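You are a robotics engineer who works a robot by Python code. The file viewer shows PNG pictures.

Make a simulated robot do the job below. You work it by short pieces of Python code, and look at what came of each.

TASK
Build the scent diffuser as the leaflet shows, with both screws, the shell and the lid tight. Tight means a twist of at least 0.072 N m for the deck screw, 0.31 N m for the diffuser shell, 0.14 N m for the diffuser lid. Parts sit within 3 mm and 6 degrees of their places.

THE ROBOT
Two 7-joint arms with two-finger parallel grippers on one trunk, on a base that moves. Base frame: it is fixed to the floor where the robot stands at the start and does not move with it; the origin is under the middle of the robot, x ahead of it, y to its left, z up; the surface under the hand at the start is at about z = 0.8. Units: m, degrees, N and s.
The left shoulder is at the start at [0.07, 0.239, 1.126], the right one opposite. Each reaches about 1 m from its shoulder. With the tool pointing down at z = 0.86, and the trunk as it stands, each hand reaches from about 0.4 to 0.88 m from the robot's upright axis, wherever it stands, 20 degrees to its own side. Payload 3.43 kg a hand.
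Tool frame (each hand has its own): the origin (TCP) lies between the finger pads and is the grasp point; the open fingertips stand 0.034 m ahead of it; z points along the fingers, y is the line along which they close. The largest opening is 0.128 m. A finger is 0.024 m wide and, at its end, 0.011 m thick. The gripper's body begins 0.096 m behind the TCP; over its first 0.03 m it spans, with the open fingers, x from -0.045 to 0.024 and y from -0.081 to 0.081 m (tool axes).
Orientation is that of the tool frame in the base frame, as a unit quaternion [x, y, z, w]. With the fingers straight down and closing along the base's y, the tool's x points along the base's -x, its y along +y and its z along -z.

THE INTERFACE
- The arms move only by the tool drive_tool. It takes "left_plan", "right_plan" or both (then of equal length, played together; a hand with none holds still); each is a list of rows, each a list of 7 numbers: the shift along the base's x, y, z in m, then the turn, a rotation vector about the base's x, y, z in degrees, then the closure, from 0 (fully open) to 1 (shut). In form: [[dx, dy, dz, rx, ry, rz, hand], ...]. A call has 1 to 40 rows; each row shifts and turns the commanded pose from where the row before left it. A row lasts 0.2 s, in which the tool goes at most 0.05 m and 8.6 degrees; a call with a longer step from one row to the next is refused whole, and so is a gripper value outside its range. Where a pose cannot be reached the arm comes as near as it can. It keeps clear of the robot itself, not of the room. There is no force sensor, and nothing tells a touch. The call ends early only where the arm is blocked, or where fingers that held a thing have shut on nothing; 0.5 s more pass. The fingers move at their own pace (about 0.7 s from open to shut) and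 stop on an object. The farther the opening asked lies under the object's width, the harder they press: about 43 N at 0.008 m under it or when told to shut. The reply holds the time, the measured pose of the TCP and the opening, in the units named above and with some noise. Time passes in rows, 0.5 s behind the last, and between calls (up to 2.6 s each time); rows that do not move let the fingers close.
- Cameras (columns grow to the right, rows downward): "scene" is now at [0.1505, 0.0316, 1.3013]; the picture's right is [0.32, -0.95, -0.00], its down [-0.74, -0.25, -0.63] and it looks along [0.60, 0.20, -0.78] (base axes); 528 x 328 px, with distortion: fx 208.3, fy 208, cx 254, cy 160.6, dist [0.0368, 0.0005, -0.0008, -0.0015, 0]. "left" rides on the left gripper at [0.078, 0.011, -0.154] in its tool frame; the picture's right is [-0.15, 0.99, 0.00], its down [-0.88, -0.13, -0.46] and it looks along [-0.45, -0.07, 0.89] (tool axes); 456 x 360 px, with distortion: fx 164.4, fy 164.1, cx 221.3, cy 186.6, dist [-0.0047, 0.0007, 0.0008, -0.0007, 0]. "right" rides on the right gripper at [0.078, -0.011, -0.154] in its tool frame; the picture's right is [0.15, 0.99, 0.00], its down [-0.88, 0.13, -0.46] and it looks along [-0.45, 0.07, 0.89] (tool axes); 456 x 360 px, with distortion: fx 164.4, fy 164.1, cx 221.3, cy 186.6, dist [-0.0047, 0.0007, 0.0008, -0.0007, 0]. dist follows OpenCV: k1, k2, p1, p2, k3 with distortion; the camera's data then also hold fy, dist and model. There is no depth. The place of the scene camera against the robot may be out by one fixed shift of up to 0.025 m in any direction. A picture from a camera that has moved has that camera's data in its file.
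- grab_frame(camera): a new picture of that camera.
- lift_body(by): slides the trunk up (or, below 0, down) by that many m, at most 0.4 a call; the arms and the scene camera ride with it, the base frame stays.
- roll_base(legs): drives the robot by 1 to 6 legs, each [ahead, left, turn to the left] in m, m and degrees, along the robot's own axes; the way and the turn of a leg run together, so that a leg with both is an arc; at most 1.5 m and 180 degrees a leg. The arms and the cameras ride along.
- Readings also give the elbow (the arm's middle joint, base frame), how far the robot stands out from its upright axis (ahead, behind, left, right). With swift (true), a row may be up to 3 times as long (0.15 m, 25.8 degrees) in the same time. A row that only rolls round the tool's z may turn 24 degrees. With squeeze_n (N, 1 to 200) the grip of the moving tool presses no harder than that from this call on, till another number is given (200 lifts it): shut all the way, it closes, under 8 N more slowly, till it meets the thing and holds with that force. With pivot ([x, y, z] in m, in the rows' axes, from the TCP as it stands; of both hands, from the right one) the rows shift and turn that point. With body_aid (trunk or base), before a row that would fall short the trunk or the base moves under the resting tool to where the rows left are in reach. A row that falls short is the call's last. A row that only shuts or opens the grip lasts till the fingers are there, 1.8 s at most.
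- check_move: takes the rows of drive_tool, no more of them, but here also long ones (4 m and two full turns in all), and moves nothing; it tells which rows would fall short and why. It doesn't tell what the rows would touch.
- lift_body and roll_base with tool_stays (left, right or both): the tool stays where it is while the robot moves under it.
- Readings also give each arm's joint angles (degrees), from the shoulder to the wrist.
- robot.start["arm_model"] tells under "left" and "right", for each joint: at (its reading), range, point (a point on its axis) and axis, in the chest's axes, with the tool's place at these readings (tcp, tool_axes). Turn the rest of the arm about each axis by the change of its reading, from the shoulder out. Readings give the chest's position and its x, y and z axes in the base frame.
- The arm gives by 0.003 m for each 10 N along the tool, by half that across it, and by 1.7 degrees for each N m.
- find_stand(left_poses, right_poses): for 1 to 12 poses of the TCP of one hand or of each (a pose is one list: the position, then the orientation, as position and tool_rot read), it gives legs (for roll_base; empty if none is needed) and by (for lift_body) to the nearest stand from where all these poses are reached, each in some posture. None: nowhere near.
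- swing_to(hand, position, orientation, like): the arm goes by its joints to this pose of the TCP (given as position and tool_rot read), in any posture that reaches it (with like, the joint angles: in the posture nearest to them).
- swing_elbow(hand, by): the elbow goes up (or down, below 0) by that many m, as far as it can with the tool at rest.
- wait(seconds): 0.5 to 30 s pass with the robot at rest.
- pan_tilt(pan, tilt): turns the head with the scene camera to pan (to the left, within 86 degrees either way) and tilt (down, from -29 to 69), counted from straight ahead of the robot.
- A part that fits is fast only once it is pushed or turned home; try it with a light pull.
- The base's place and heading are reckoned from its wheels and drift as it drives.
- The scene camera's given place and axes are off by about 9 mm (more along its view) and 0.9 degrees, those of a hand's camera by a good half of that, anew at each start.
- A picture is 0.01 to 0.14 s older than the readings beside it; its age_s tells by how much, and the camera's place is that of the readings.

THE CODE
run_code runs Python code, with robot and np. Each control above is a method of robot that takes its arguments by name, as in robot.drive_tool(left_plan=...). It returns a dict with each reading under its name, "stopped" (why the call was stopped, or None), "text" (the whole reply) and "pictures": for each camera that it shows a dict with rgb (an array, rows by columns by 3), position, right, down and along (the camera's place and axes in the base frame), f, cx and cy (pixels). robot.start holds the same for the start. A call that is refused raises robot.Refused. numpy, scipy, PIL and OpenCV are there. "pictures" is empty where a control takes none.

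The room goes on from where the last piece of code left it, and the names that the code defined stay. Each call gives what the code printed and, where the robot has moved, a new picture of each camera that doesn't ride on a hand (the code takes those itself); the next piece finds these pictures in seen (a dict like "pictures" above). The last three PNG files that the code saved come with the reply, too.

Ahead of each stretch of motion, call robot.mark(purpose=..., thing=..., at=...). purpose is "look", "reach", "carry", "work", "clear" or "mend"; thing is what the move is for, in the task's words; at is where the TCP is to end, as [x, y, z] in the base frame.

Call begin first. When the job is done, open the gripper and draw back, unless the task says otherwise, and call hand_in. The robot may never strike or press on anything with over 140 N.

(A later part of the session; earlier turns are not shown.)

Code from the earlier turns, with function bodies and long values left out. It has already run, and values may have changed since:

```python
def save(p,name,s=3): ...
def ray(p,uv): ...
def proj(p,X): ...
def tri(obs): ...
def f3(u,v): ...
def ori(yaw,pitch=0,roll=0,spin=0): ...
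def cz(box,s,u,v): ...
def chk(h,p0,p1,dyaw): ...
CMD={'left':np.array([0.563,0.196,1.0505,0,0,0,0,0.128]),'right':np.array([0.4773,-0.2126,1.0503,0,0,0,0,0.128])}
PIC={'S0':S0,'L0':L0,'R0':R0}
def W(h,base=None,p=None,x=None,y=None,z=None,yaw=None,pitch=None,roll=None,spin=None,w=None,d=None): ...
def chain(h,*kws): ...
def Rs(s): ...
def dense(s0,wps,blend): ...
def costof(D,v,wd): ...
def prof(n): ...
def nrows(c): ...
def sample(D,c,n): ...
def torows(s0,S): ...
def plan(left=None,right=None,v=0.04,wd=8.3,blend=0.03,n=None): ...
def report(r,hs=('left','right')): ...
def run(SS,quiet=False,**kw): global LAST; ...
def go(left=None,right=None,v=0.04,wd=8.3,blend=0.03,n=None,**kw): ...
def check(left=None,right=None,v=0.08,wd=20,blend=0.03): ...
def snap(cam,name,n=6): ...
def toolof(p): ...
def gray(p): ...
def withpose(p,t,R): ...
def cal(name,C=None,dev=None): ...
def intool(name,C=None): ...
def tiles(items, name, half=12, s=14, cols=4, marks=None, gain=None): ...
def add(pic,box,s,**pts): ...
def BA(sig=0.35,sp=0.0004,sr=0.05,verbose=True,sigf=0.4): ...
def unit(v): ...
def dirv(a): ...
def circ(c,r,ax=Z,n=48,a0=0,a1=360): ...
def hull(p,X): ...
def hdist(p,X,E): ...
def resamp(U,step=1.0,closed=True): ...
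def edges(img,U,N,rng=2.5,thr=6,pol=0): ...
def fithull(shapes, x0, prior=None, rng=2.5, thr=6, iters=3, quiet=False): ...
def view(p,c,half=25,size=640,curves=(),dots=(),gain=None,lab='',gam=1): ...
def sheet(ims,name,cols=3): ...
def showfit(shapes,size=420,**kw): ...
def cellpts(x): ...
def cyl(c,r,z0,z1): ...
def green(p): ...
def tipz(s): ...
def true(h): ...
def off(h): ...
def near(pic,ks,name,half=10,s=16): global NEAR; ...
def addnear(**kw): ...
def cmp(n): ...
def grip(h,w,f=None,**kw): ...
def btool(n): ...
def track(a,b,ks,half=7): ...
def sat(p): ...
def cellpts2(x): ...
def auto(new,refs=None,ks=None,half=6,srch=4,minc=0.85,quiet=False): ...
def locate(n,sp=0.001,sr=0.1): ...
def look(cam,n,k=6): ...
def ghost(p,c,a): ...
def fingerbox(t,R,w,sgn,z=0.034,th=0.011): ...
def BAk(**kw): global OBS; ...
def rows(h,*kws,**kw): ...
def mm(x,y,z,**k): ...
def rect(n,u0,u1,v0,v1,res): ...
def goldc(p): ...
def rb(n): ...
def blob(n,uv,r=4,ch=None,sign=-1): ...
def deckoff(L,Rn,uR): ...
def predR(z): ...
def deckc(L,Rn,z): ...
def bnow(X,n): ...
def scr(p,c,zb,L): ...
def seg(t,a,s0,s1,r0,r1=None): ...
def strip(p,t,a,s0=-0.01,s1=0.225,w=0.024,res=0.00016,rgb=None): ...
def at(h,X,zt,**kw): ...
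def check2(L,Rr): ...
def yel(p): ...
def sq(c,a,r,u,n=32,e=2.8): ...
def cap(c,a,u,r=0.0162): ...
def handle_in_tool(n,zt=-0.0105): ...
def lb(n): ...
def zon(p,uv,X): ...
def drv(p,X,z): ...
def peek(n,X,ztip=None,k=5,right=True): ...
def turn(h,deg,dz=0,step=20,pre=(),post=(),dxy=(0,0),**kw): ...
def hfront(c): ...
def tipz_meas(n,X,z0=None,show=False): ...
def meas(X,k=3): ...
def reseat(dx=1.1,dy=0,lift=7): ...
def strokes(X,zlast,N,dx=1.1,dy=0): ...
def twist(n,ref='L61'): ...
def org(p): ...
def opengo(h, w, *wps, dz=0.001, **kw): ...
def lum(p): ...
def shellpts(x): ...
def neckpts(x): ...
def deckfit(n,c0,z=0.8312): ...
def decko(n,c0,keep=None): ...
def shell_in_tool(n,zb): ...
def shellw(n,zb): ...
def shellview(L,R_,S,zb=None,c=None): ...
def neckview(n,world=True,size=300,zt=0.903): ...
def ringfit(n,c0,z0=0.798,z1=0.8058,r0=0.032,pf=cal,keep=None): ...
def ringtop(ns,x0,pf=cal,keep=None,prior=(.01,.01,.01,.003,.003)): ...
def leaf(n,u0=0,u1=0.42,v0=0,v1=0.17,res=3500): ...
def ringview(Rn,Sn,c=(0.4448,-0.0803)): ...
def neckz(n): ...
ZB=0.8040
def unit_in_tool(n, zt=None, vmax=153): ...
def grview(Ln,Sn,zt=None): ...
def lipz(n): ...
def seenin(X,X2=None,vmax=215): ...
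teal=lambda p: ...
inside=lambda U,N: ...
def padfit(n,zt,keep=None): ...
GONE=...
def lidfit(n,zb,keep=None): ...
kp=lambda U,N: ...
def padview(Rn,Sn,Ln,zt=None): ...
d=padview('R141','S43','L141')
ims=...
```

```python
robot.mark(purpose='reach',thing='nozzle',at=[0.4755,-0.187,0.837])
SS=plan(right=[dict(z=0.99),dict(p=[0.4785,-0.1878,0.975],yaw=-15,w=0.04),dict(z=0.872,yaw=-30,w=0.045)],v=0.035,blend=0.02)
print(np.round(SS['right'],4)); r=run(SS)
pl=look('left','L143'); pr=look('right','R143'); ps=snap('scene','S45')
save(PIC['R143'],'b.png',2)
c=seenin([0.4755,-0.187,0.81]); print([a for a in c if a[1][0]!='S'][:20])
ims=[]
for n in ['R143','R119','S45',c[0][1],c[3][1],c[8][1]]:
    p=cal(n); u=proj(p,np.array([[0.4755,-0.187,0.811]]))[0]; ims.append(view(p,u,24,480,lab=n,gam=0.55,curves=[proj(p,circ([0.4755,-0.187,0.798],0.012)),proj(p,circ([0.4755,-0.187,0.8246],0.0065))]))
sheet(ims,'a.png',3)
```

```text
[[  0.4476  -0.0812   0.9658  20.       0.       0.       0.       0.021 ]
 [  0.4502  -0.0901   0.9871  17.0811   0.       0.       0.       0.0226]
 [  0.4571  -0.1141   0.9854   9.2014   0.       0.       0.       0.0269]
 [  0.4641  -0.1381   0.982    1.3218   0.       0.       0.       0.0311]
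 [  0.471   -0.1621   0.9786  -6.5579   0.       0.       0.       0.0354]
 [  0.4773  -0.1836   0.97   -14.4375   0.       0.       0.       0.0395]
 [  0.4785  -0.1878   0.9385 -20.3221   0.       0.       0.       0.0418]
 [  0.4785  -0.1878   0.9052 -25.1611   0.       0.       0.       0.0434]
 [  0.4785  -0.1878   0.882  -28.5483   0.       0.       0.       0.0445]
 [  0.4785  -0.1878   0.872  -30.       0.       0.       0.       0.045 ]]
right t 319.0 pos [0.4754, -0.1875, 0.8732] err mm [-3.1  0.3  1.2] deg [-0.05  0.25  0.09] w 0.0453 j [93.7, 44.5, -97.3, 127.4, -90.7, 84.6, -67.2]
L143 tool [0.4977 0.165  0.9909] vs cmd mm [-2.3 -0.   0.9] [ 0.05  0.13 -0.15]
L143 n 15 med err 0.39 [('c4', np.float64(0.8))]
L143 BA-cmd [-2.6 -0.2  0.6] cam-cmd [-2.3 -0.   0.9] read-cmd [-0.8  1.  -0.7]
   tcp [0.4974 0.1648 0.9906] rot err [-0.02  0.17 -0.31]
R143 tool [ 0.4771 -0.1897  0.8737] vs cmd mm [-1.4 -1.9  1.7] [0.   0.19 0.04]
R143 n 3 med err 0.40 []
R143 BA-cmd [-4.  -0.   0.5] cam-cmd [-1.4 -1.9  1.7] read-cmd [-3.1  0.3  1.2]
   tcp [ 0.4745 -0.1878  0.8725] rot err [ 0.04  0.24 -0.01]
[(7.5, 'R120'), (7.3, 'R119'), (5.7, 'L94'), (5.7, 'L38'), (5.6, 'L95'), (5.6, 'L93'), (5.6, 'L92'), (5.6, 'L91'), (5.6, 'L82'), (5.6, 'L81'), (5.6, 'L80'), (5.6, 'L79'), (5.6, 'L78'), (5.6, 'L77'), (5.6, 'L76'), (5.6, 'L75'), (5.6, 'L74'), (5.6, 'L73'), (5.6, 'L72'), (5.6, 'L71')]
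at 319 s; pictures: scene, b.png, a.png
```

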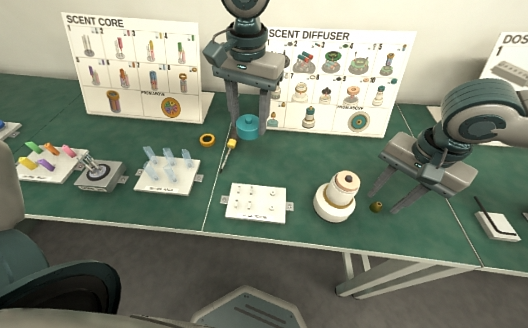

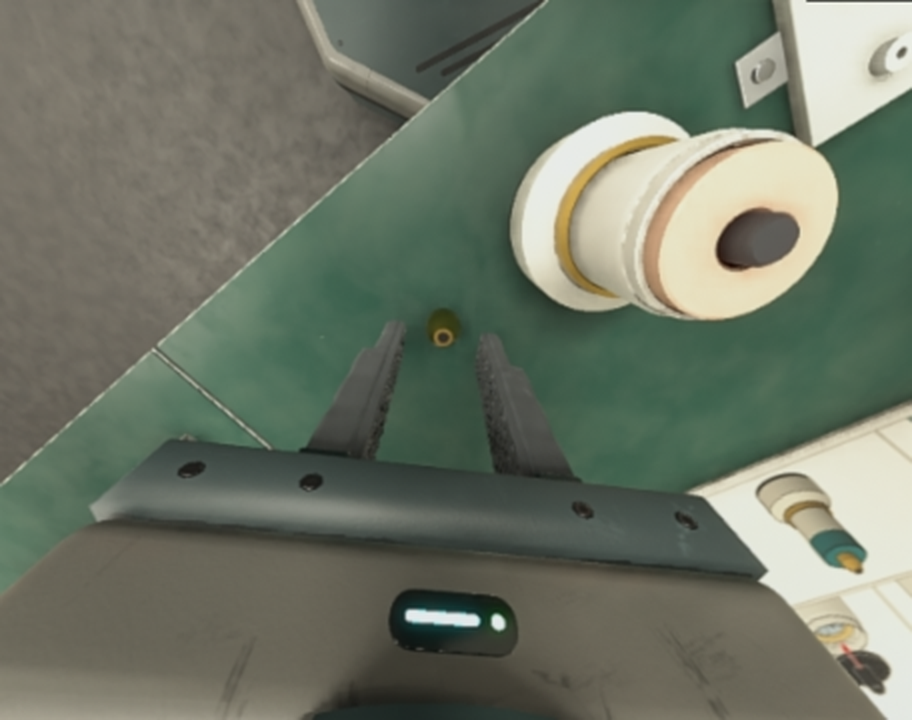

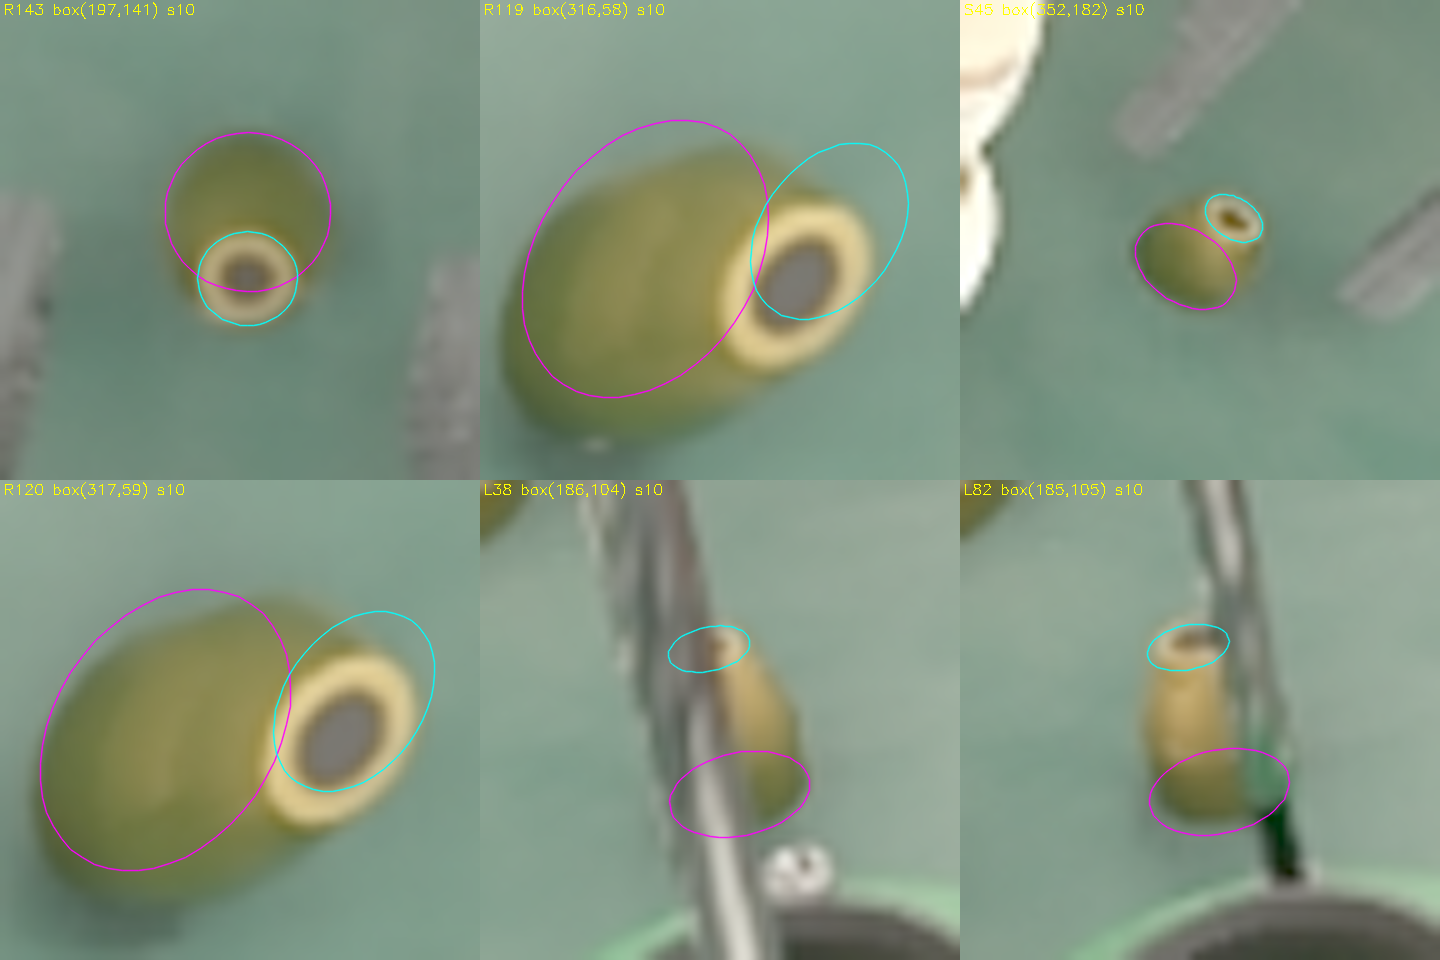

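```python
SS=plan(right=[mm(0.8,0.7,-34.5)],v=0.015)
for h in SS: SS[h]=np.vstack([SS[h],SS[h][-1],W(h,SS[h][-1],w=0)])
r=run(SS,squeeze_n=30); GONE|={'noz'}
pl=look('left','L144'); pr=look('right','R144'); ps=snap('scene','S46')
ims=[view(PIC['R144'],(221,172),24,600,gam=0.6)]
p=cal('R143'); im=lum(p); u=unit(np.diff(proj(p,np.array([[0.444,-0.08,0.92],[0.444,-0.08,0.93]])),axis=0)[0])
s=[dict(p=p,f=lambda x:circ([x[0],x[1],0.9245],x[3]),img=im,pol=-1,thr=8,rng=4),
   dict(p=p,f=lambda x:circ([x[0],x[1],0.9245+x[2]],0.0063),img=im,pol=1,thr=8,rng=4,keep=lambda U,N,u=u:N@u>0.3)]
x=fithull(s,[0.4445,-0.0806,0.009,0.023],[.01]*4,iters=5)
ims+=[view(p,(368,112),56,800,curves=[s[0]['H'],s[1]['H'],proj(p,circ([*x[:2],0.9176],0.0265)),proj(p,circ([*x[:2],0.911],0.0287))],gam=1.3)]
sheet(ims,'a.png')
```

```text
right t 321.4 pos [0.4765, -0.1882, 0.8398] err mm [-2.8 -1.1  2.3] deg [ 0.11 -0.03 -0.02] w 0.0238 j [90.0, 44.4, -98.8, 127.0, -95.6, 82.7, -67.0]
L144 tool [0.4977 0.1653 0.991 ] vs cmd mm [-2.3  0.3  1. ] [ 0.04  0.12 -0.15]
L144 n 15 med err 0.37 [('c4', np.float64(0.8))]
L144 BA-cmd [-2.6 -0.   0.6] cam-cmd [-2.3  0.3  1. ] read-cmd [-0.9  1.2 -0.7]
   tcp [0.4974 0.165  0.9906] rot err [-0.04  0.17 -0.3 ]
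R144 tool [ 0.4769 -0.1888  0.8392] vs cmd mm [-2.4 -1.7  1.7] [ 0.2  -0.13 -0.09]
no landmarks
fit [ 0.445  -0.0809  0.009   0.0238] mad px [0.1, 0.6] [267, 34]
at 321 s; pictures: scene, a.png
```

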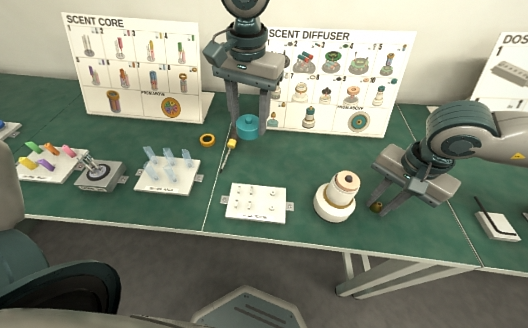

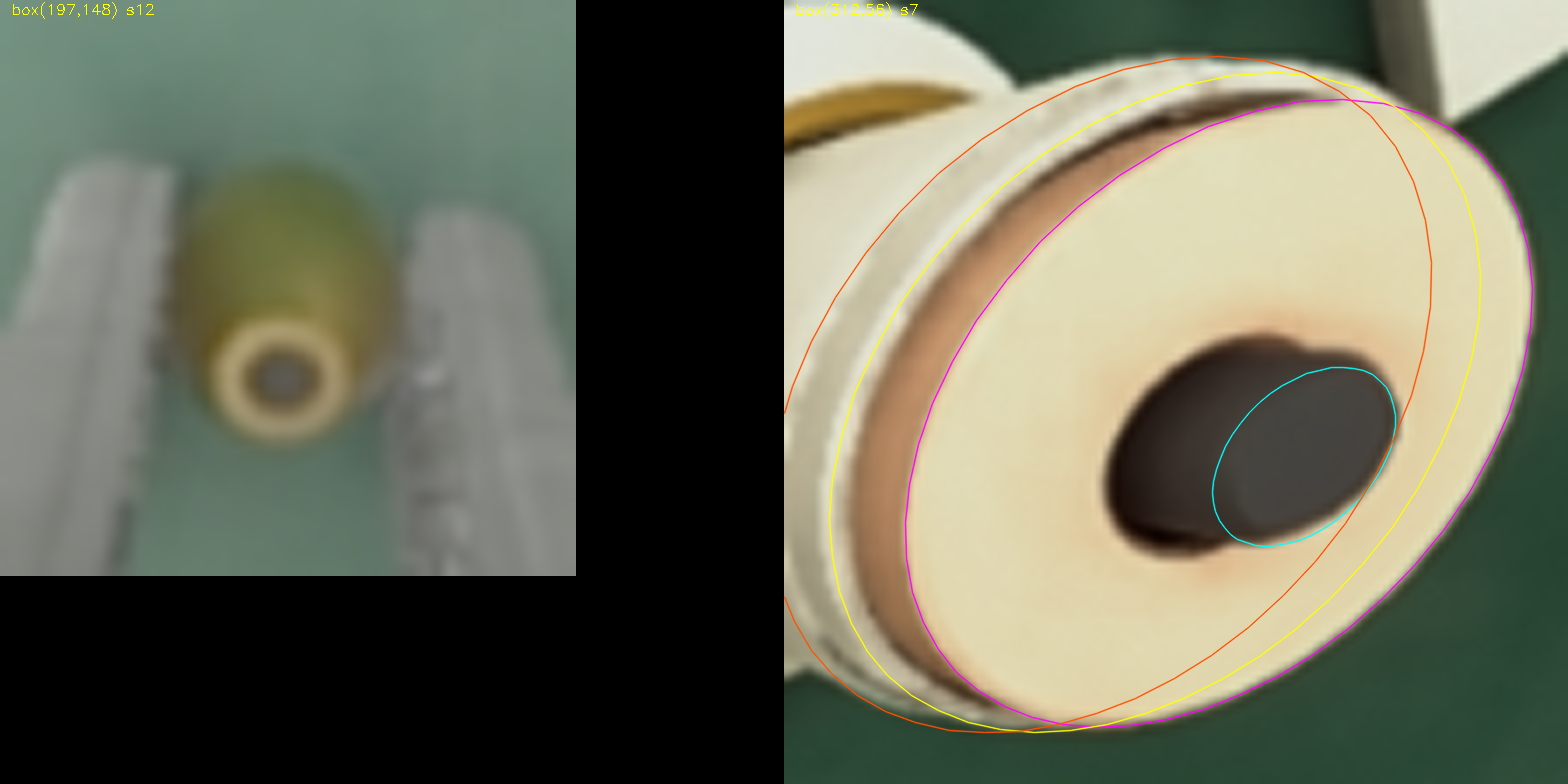

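```python
robot.mark(purpose='carry',thing='diffuser lid',at=[0.4445,-0.0806,0.962])
SS=plan(left=[dict(p=[0.4465,-0.0826,1.0],yaw=50),dict(z=0.978,yaw=55)],right=[mm(3,-6,35),dict(p=[0.53,-0.31,0.985],yaw=-5)],v=0.035,blend=0.012)
SR=plan(right=[mm(3,-6,35),dict(p=[0.53,-0.31,0.985],yaw=-5)],v=0.04,blend=0.02)['right']; SL=SS['left']
SL=np.vstack([np.tile(CMD['left'],(2,1)),SL]); SR=np.vstack([SR,np.tile(SR[-1],(len(SL)-len(SR),1))])
print(np.round(np.linalg.norm(SL[:,:2]-SR[:,:2],axis=1),3)); print(np.round(SL[-4:,:4],4))
txt=robot.check_move(left_plan=torows(CMD['left'],SL),right_plan=torows(CMD['right'],SR))['text']; print(len(SL),txt[:500])
if txt.startswith('every'):
    r=run({'left':SL,'right':SR},squeeze_n=200)
    pl=look('left','L145'); pr=look('right','R145'); ps=snap('scene','S47')
    save(PIC['L145'],'a.png',2); save(PIC['R145'],'b.png',2); print(LAST["left joints allow a turn about the tool's z of"])
```

```text
[0.355 0.367 0.381 0.382 0.378 0.366 0.343 0.312 0.282 0.253 0.242 0.242]
[[ 0.4562 -0.0375  0.9982 39.9768]
 [ 0.4492 -0.0701  0.9995 47.2311]
 [ 0.4465 -0.0826  0.988  52.7202]
 [ 0.4465 -0.0826  0.978  55.    ]]
12 every row is in reach
left t 324.8 pos [0.4443, -0.0826, 0.9782] err mm [-2.2  0.   0.2] deg [ 0.05  0.15 -0.33] w 0.0591 j [132.9, -1.8, -120.9, 110.0, 129.2, -52.7, 140.4]
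right t 324.8 pos [0.5282, -0.3098, 0.9864] err mm [-1.8  0.2  1.4] deg [ 0.34 -0.01 -0.27] w 0.0236 j [103.3, 56.7, -91.2, 115.5, -79.1, 95.6, -115.5]
L145 tool [ 0.4443 -0.0828  0.979 ] vs cmd mm [-2.2 -0.2  1. ] [-0.03  0.24 -0.34]
L145 n 8 med err 0.23 []
L145 BA-cmd [-2.3 -0.7  2.4] cam-cmd [-2.2 -0.2  1. ] read-cmd [-2.2  0.   0.2]
   tcp [ 0.4442 -0.0833  0.9804] rot err [-0.09  0.18 -0.3 ]
R145 tool [ 0.5294 -0.311   0.9878] vs cmd mm [-0.6 -1.   2.8] [ 0.29 -0.01 -0.22]
R145 n 2 med err 0.66 [('lfL', np.float64(1.1))]
R145 BA-cmd [-1.6 -0.8  2. ] cam-cmd [-0.6 -1.   2.8] read-cmd [-1.8  0.2  1.4]
   tcp [ 0.5284 -0.3108  0.987 ] rot err [ 0.23  0.25 -0.24]
[330.0, -60.0]
at 325 s; pictures: scene, a.png, b.png
```

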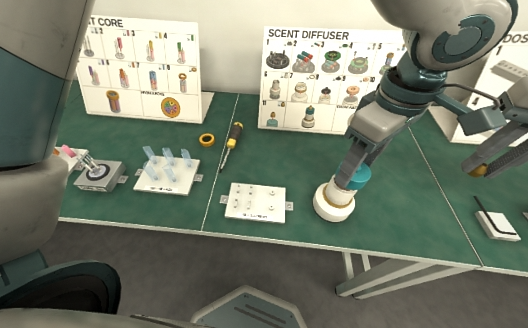

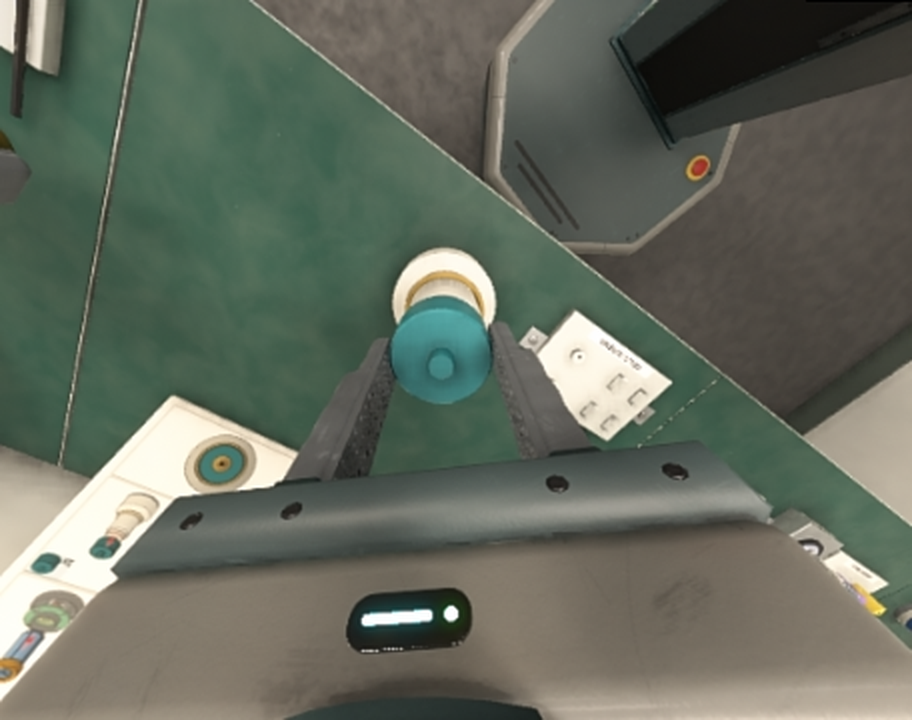

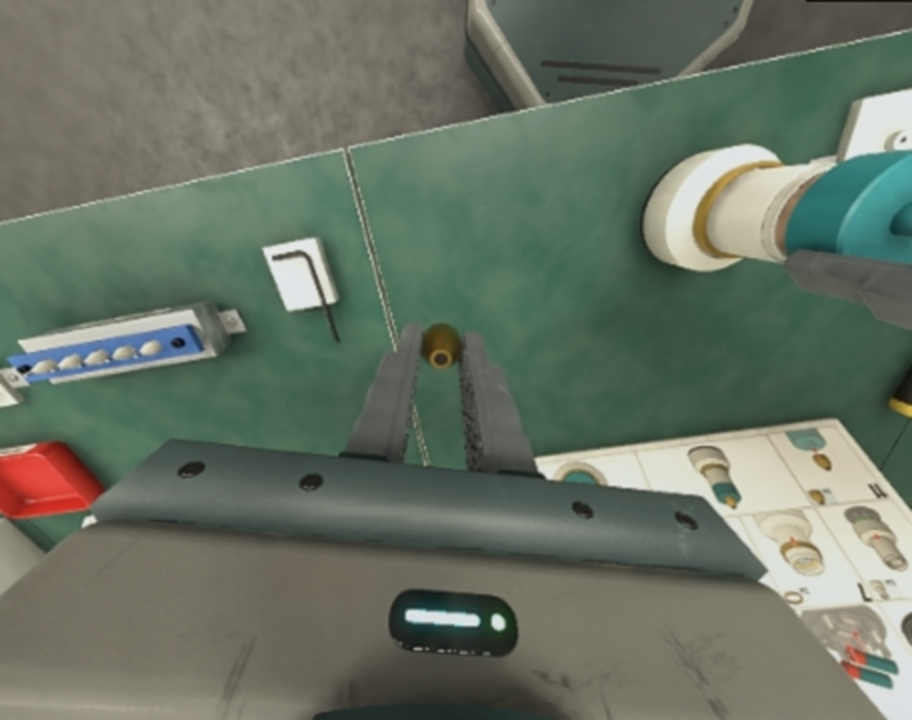

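```python
ZL=0.0475
def lidview(Ln,Sn,Rn,zt=None):
    t,R=toolof(PIC[Ln]); zt=zt or t[2]
    x,s,T,p=unit_in_tool(Ln,zt,vmax=153)
    sl=[dict(p=p,f=lambda x:cyl(x,0.0294,ZL,ZL-0.0303),img=teal(p),pol=-1,thr=2,rng=3,keep=lambda U,N:np.abs(N[:,0])<0.85)]
    xl=fithull(sl,[0,0],[.01]*2)
    pr=R@np.array([*xl,ZL]); print('shell rel',np.round(x*1e3,1),'lid rel',np.round(pr*1e3,1))
    c=np.array([0.4445,-0.0806]); tt=np.r_[c-x,zt]; pc=tt+pr
    ims=[view(p,(221,160),44,540,gam=0.8)]; im2=[view(p,(221,160),44,540,curves=[s[0]['H'],sl[0]['H'],proj(p,T(circ([*x,0.911],0.0287)))],gam=0.8)]
    for n,h in ((Sn,22),(Rn,44)):
        q=cal(n); u=proj(q,np.array([[*c,0.925]]))[0]; ims.append(view(q,u,h,540,gam=0.8))
        im2.append(view(q,u,h,540,curves=[proj(q,circ([*c,0.911],0.0287)),hull(q,cyl(pc,0.0294,pc[2],pc[2]+0.0303))[0]],gam=0.8))
    sheet(ims+im2,'a.png',3); return x-pr[:2]
d=lidview('L145','S47','R145'); print(d)
```

```text
fit [0.0003 0.0027] mad px [0.1] [88]
fit [0.     0.0002] mad px [0.19] [99]
shell rel [0.3 2.7] lid rel [ -0.4   0.1 -47.5]
[0.0007 0.0027]
at 325 s; pictures: a.png
```

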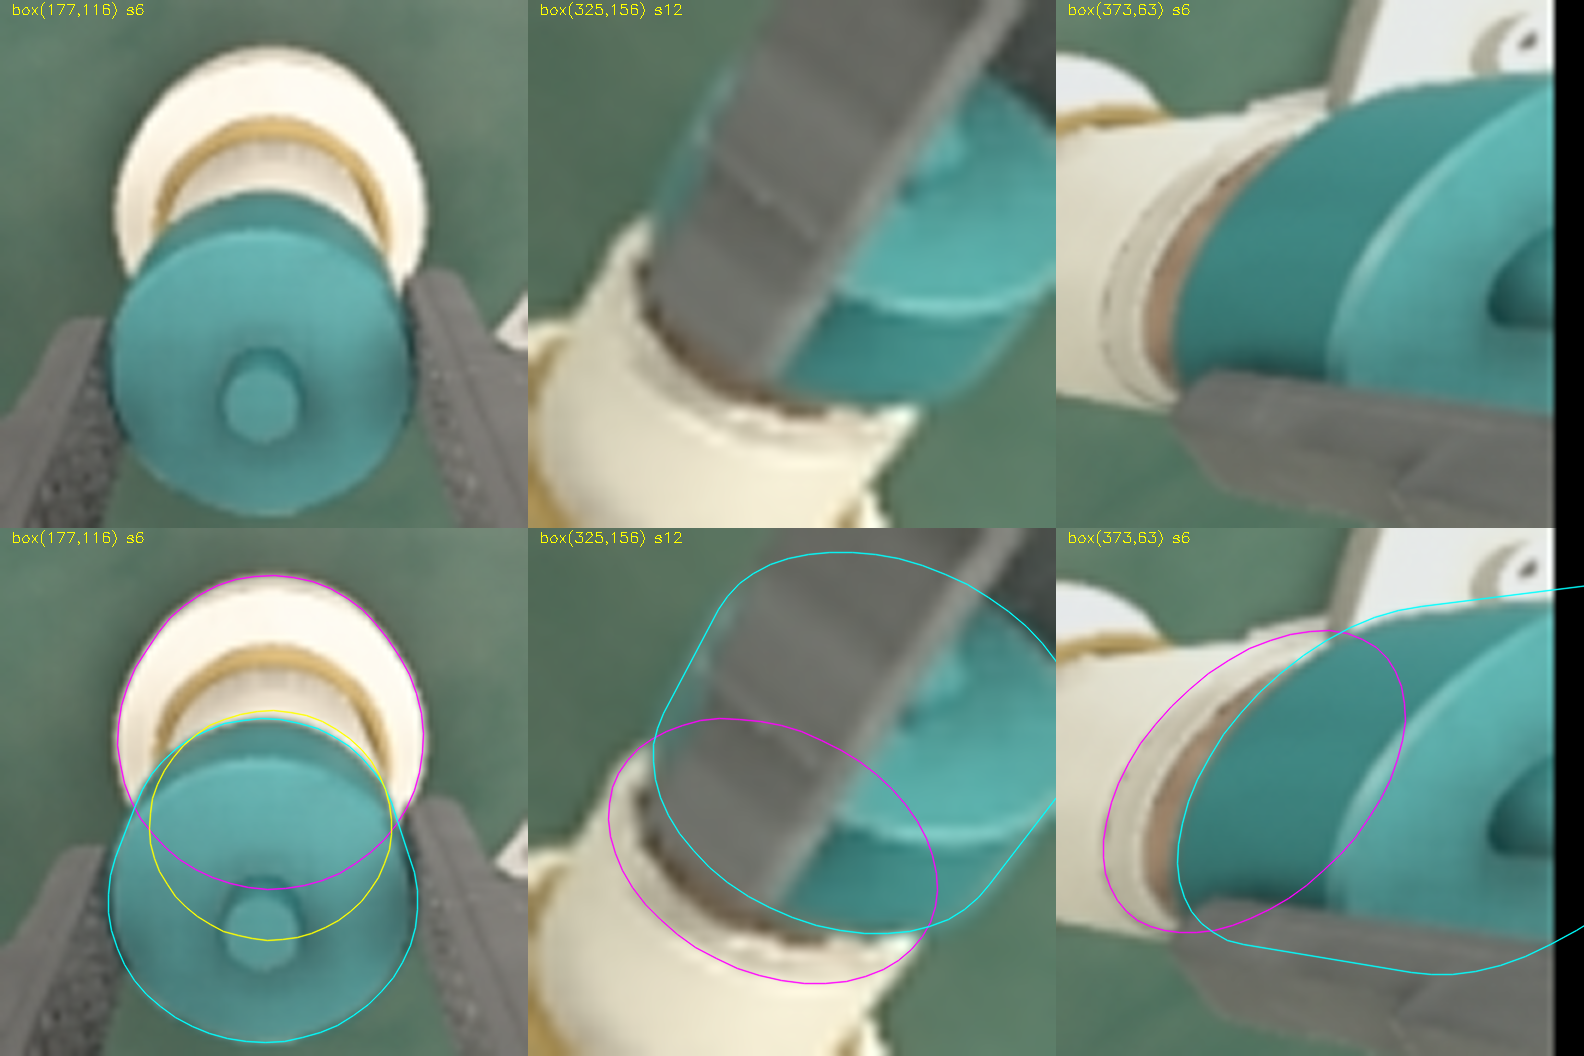

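```python
rows('left',mm(0.4,1.7,-3),mm(0,0.3,-4),mm(0,0,-4))
pl=look('left','L146'); pr=look('right','R146'); ps=snap('scene','S48')
d=lidview('L146','S48','R146'); print(d)
```

```text
left t 325.9 pos [0.4446, -0.0803, 0.9664] err mm [-2.3  0.3 -0.6] deg [ 0.15  0.21 -0.33] w 0.0591 j [132.6, -2.6, -122.7, 110.7, 128.7, -50.5, 140.4]
L146 tool [ 0.4425 -0.0801  0.9673] vs cmd mm [-4.4  0.5  0.3] [ 0.12  0.33 -0.42]
L146 n 8 med err 0.20 []
L146 BA-cmd [-2.8 -0.1  1. ] cam-cmd [-4.4  0.5  0.3] read-cmd [-2.3  0.3 -0.6]
   tcp [ 0.4441 -0.0807  0.968 ] rot err [ 0.03  0.05 -0.38]
R146 tool [ 0.5298 -0.3084  0.9872] vs cmd mm [-0.2  1.6  2.2] [ 0.24 -0.03 -0.09]
R146 n 2 med err 0.59 [('lfL', np.float64(0.8))]
R146 BA-cmd [-0.9  1.8  1.3] cam-cmd [-0.2  1.6  2.2] read-cmd [-1.2  2.5  1.7]
   tcp [ 0.5291 -0.3082  0.9863] rot err [ 0.17  0.22 -0.16]
fit [-0.0003  0.0004] mad px [0.1] [89]
fit [0.0001 0.0001] mad px [0.2] [99]
shell rel [-0.3  0.4] lid rel [ -0.4   0.1 -47.5]
[0.0001 0.0003]
at 326 s; pictures: scene, a.png
```

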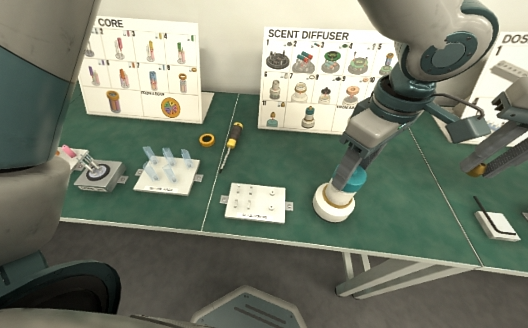

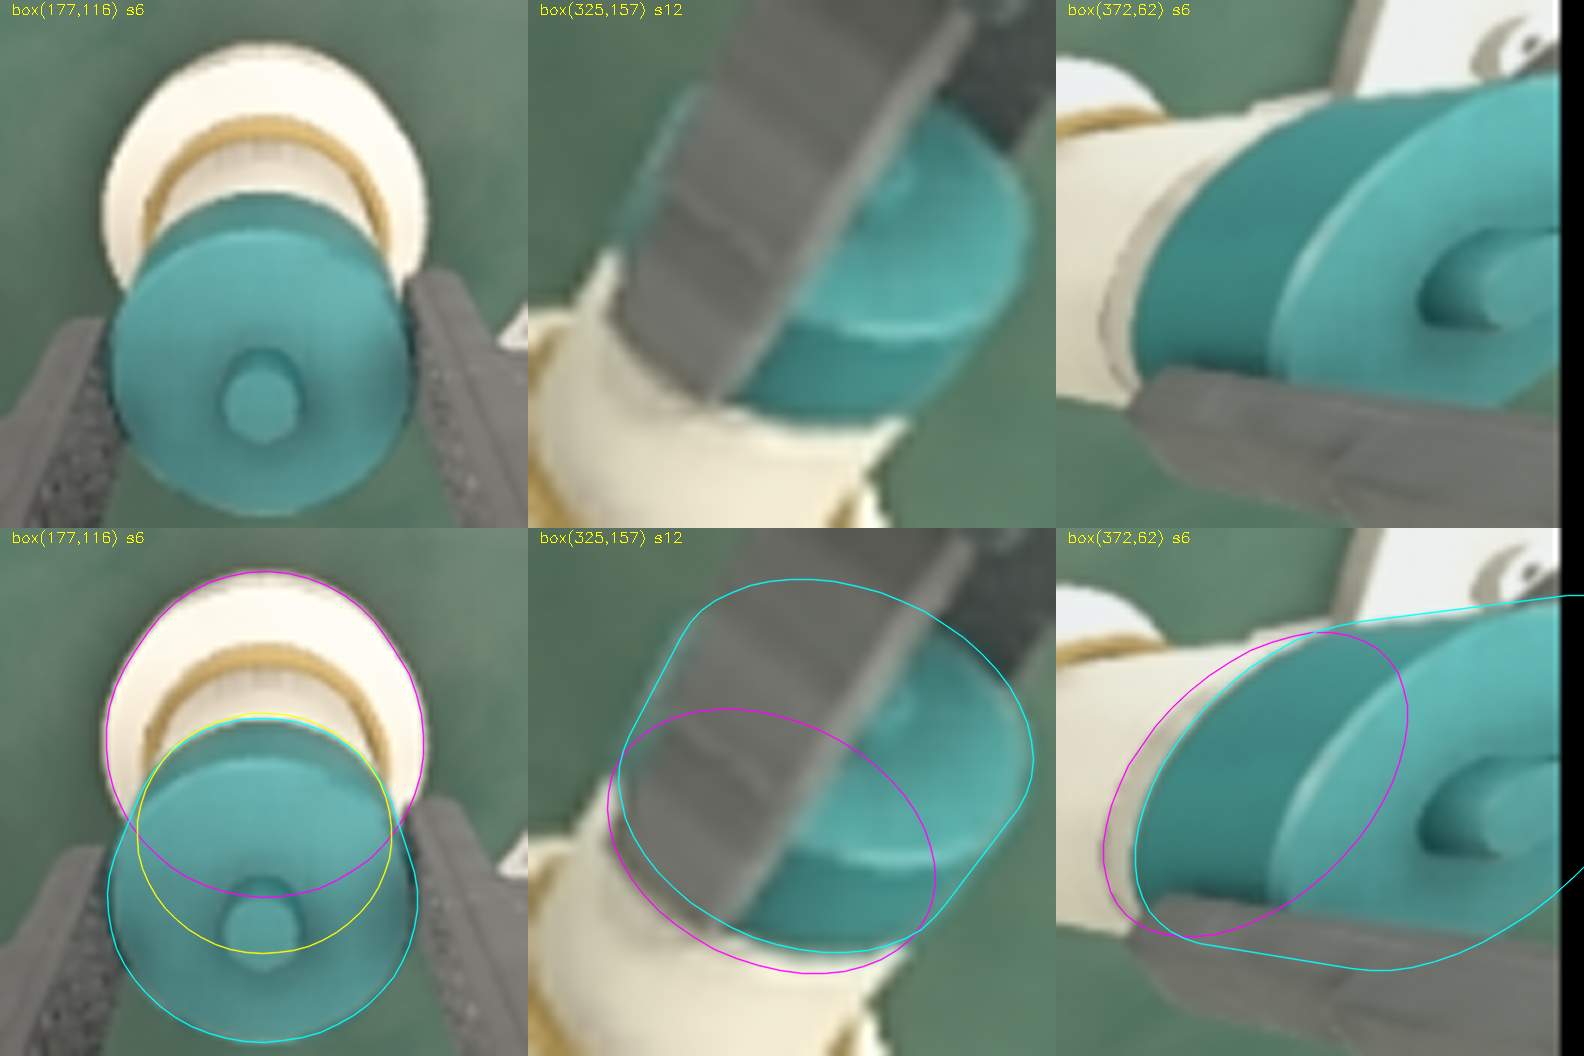

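```python
rows('left',mm(0,0.1,-3),mm(0,0,-3),mm(0,0,-2.5))
pl=look('left','L147'); pr=look('right','R147'); ps=snap('scene','S49')
def lidgap(ns,name='b.png'):
    sheet([view(PIC[n],(396,110),24,390,lab=n) for n in ns],name,4)
e_=toolof(PIC['L147'])[0]-CMD['left'][:3]; print(e_)
d=lidview('L147','S49','R147'); lidgap(['R146','R147'])
```

```text
left t 326.7 pos [0.445, -0.0788, 0.9623] err mm [-1.9  1.7  3.8] deg [-0.05  0.1  -0.33] w 0.0591 j [132.3, -2.9, -123.2, 110.9, 128.0, -49.7, 141.0]
L147 tool [ 0.4442 -0.0799  0.9631] vs cmd mm [-2.7  0.6  4.6] [ 0.02 -0.08 -0.32]
L147 n 9 med err 0.25 [('s1', np.float64(3.9))]
L147 BA-cmd [-2.5 -0.2  4.6] cam-cmd [-2.7  0.6  4.6] read-cmd [-1.9  1.7  3.8]
   tcp [ 0.4444 -0.0807  0.9631] rot err [-0.08 -0.13 -0.27]
R147 tool [ 0.5284 -0.3085  0.9871] vs cmd mm [-1.6  1.5  2.1] [ 0.29 -0.1  -0.23]
R147 n 2 med err 0.65 [('lfL', np.float64(1.0))]
R147 BA-cmd [-2.5  1.8  1.4] cam-cmd [-1.6  1.5  2.1] read-cmd [-0.9  1.8  2.3]
   tcp [ 0.5275 -0.3082  0.9864] rot err [ 0.24  0.14 -0.27]
[-0.0027  0.0006  0.0046]
fit [-0.      0.0002] mad px [0.2] [91]
fit [0.0001 0.0001] mad px [0.2] [99]
shell rel [-0.   0.2] lid rel [ -0.1   0.  -47.5]
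at 327 s; pictures: scene, a.png, b.png
```

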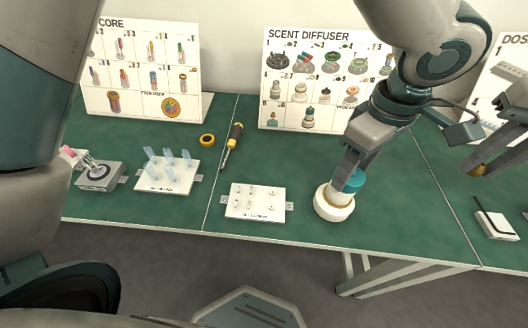

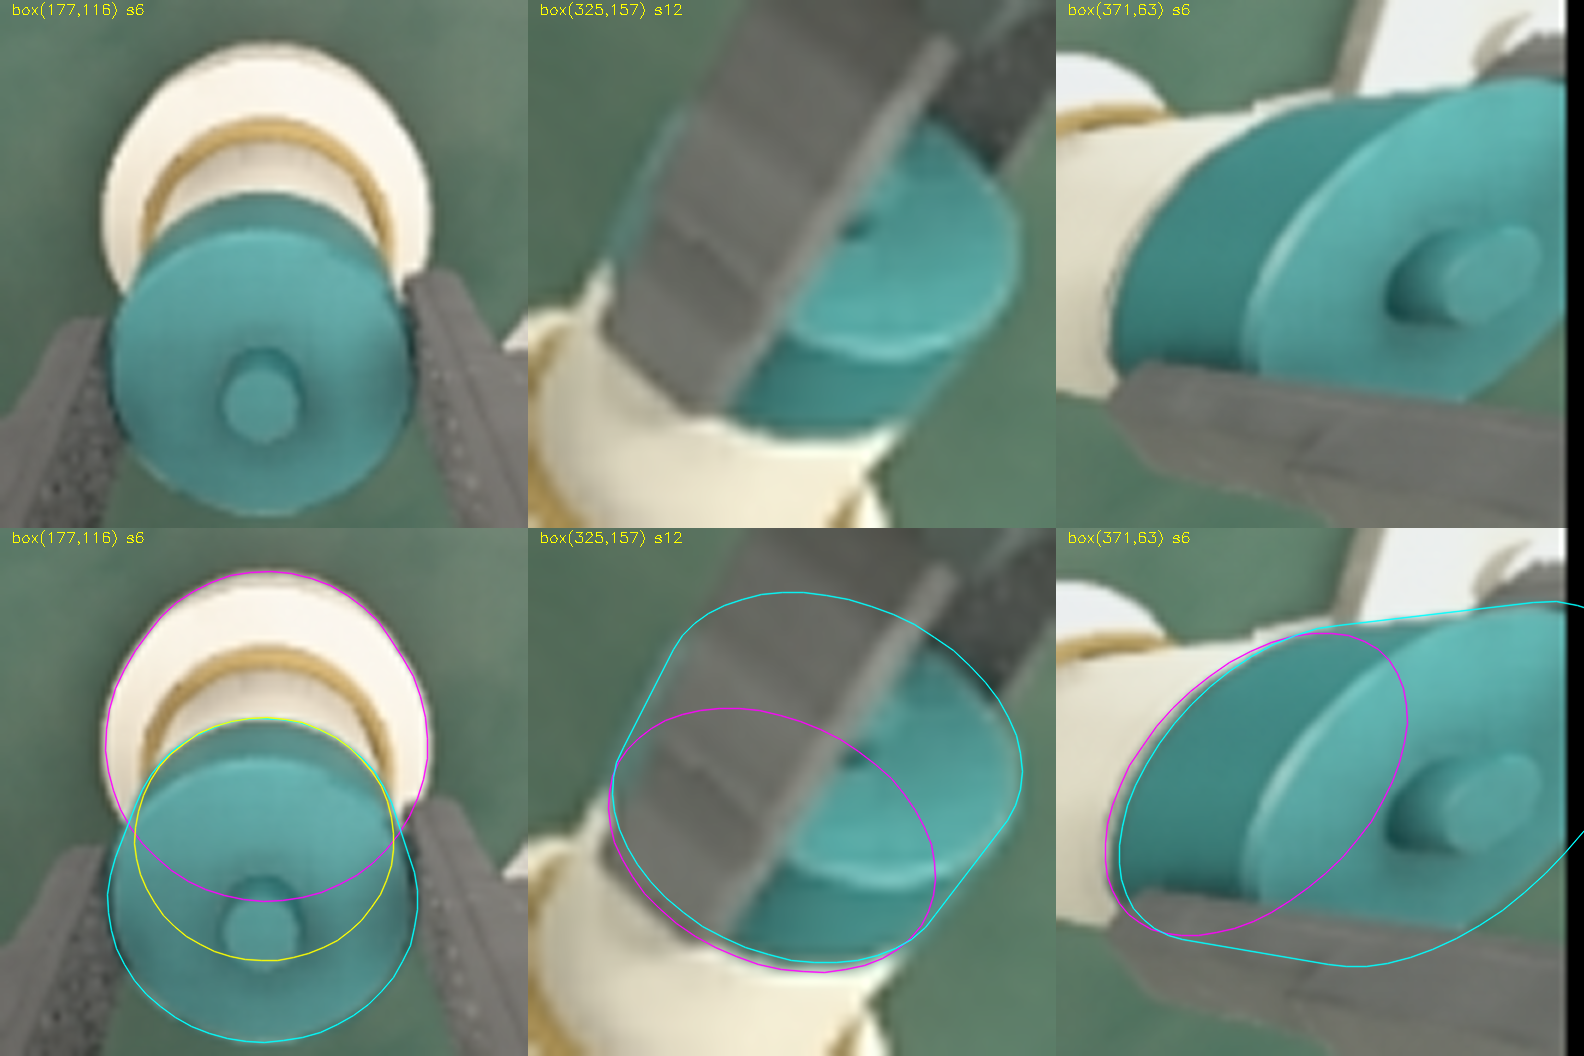

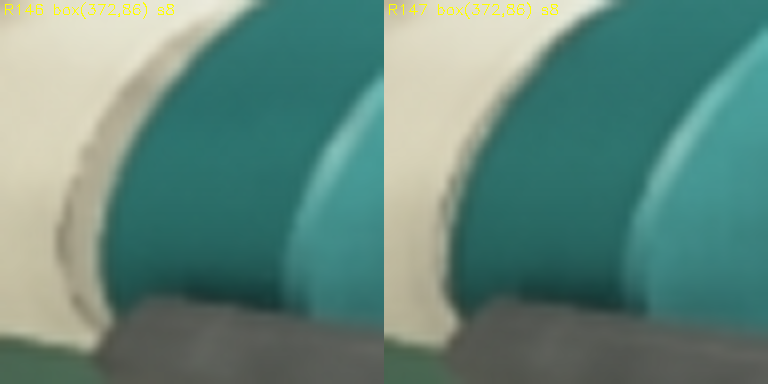

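```python
robot.mark(purpose='work',thing='diffuser lid',at=[0.4445,-0.0806,0.96])
def lidh(n):
    # lid's lower edge against the shell's outline, in the right camera
    p=cal(n); u=unit(np.diff(proj(p,np.array([[0.4445,-0.0806,0.90],[0.4445,-0.0806,0.85]])),axis=0)[0])
    s=[dict(p=p,f=lambda x:cyl(x,0.0464,ZB,ZB+0.033),img=lum(p),pol=-1,thr=20,rng=4,keep=lambda U,N:N@u>-0.2),
       dict(p=p,f=lambda x:circ(x,0.0294),img=p['rgb'][...,0].astype(np.float32),pol=1,thr=20,rng=4,keep=lambda U,N:N@u>0.5)]
    x=fithull(s,[0.4445,-0.0806,0.913],[.01]*3,quiet=True); return np.round(x,4)
turn('left',-200,dz=-2.0,step=16.7,dxy=(-0.3,-0.4))
pl=look('left','L148'); pr=look('right','R148'); ps=snap('scene','S50')
d=lidview('L148','S50','R148'); lidgap(['R147','R148']); print(lidh('R147'),lidh('R148'))
```

```text
left t 329.7 pos [0.4439, -0.0804, 0.9607] err mm [-2.7  0.5  4.2] deg [ 0.26  0.32 -0.09] w 0.0591 j [108.6, 5.8, -98.2, 110.6, 105.5, -78.1, -43.2]
L148 tool [ 0.4434 -0.0817  0.9614] vs cmd mm [-3.2 -0.8  4.9] [ 0.13  0.16 -0.05]
L148 n 8 med err 0.36 []
L148 BA-cmd [-1.9 -0.4  5.2] cam-cmd [-3.2 -0.8  4.9] read-cmd [-2.7  0.5  4.2]
   tcp [ 0.4447 -0.0813  0.9617] rot err [ 0.19  0.13 -0.05]
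R148 tool [ 0.5285 -0.3087  0.9868] vs cmd mm [-1.5  1.3  1.8] [ 0.29 -0.08 -0.24]
R148 n 2 med err 0.67 [('lfL', np.float64(1.1))]
R148 BA-cmd [-2.3  1.6  1.2] cam-cmd [-1.5  1.3  1.8] read-cmd [-0.8  1.5  2. ]
   tcp [ 0.5277 -0.3084  0.9862] rot err [ 0.24  0.15 -0.28]
fit [-0.      0.0001] mad px [0.1] [90]
fit [-0.0004  0.    ] mad px [0.15] [98]
shell rel [-0.   0.1] lid rel [ -0.4  -0.1 -47.5]
[ 0.4443 -0.0802  0.9131] [ 0.4446 -0.0801  0.9115]
at 330 s; pictures: scene, a.png, b.png
```

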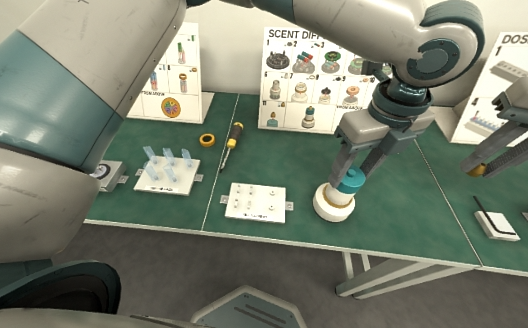

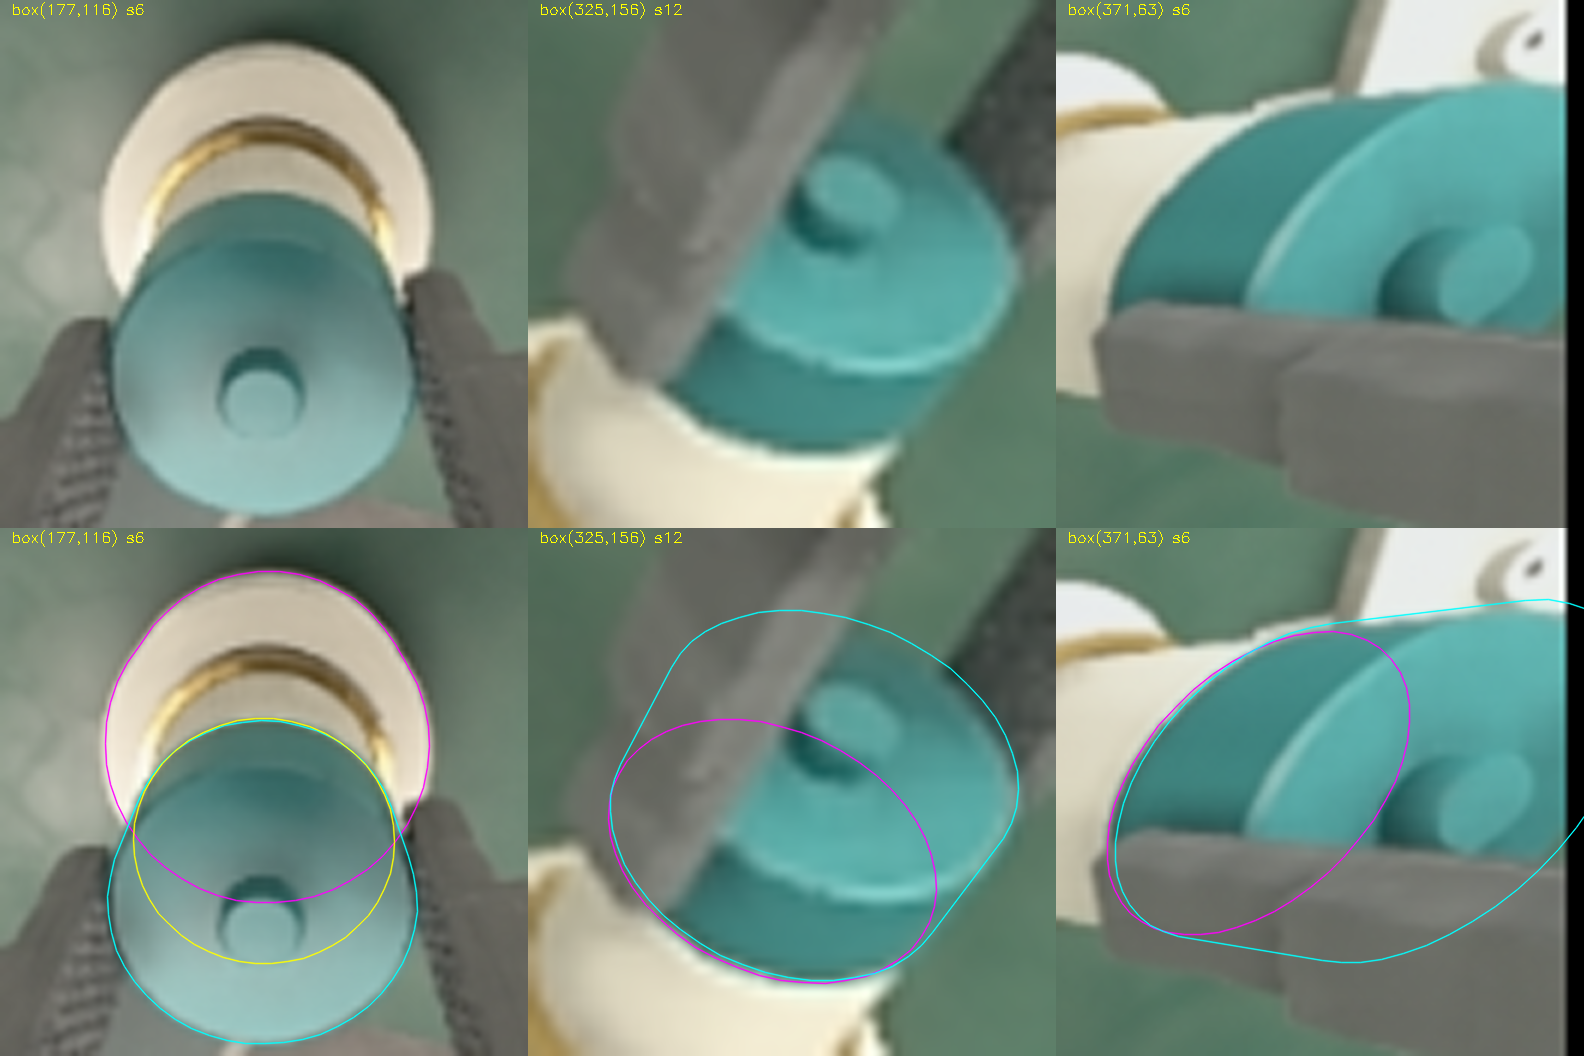

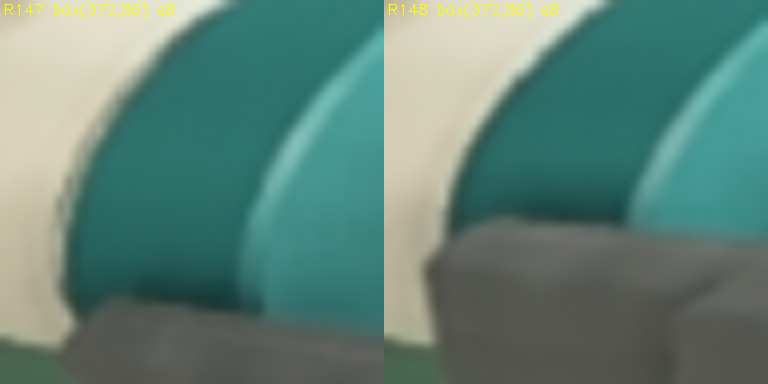

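```python
print(LAST["left joints allow a turn about the tool's z of"])
turn('left',-115,dz=-2.5,step=14.5)
pl=look('left','L149'); pr=look('right','R149'); ps=snap('scene','S51')
d=lidview('L149','S51','R149'); lidgap(['R147','R148','R149']); print(lidh('R149')); print(LAST["left joints allow a turn about the tool's z of"])
```

```text
[130.0, -250.0]
left t 331.9 pos [0.4457, -0.0804, 0.9596] err mm [-0.9  0.5  5.6] deg [ 0.18 -0.15  0.07] w 0.0591 j [101.2, 6.3, -90.5, 110.7, 100.4, -87.0, -155.8]
L149 tool [ 0.4429 -0.0808  0.9588] vs cmd mm [-3.7  0.1  4.8] [ 0.18 -0.09  0.05]
L149 n 2 med err 0.20 []
L149 BA-cmd [-2.6 -0.4  6.4] cam-cmd [-3.7  0.1  4.8] read-cmd [-0.9  0.5  5.6]
   tcp [ 0.444  -0.0813  0.9604] rot err [ 0.14 -0.28  0.1 ]
R149 tool [ 0.5285 -0.3084  0.9869] vs cmd mm [-1.5  1.6  1.9] [ 0.28 -0.08 -0.24]
R149 n 2 med err 0.62 [('lfL', np.float64(1.0))]
R149 BA-cmd [-2.4  1.9  1.3] cam-cmd [-1.5  1.6  1.9] read-cmd [-0.7  1.9  2.1]
   tcp [ 0.5276 -0.3081  0.9863] rot err [ 0.23  0.15 -0.27]
fit [-0.      0.0002] mad px [0.1] [90]
fit [-0.  0.] mad px [0.1] [99]
shell rel [-0.   0.2] lid rel [  0.    0.2 -47.5]
[ 0.4448 -0.0803  0.9105]
[10.0, -360.0]
at 332 s; pictures: scene, a.png, b.png
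```

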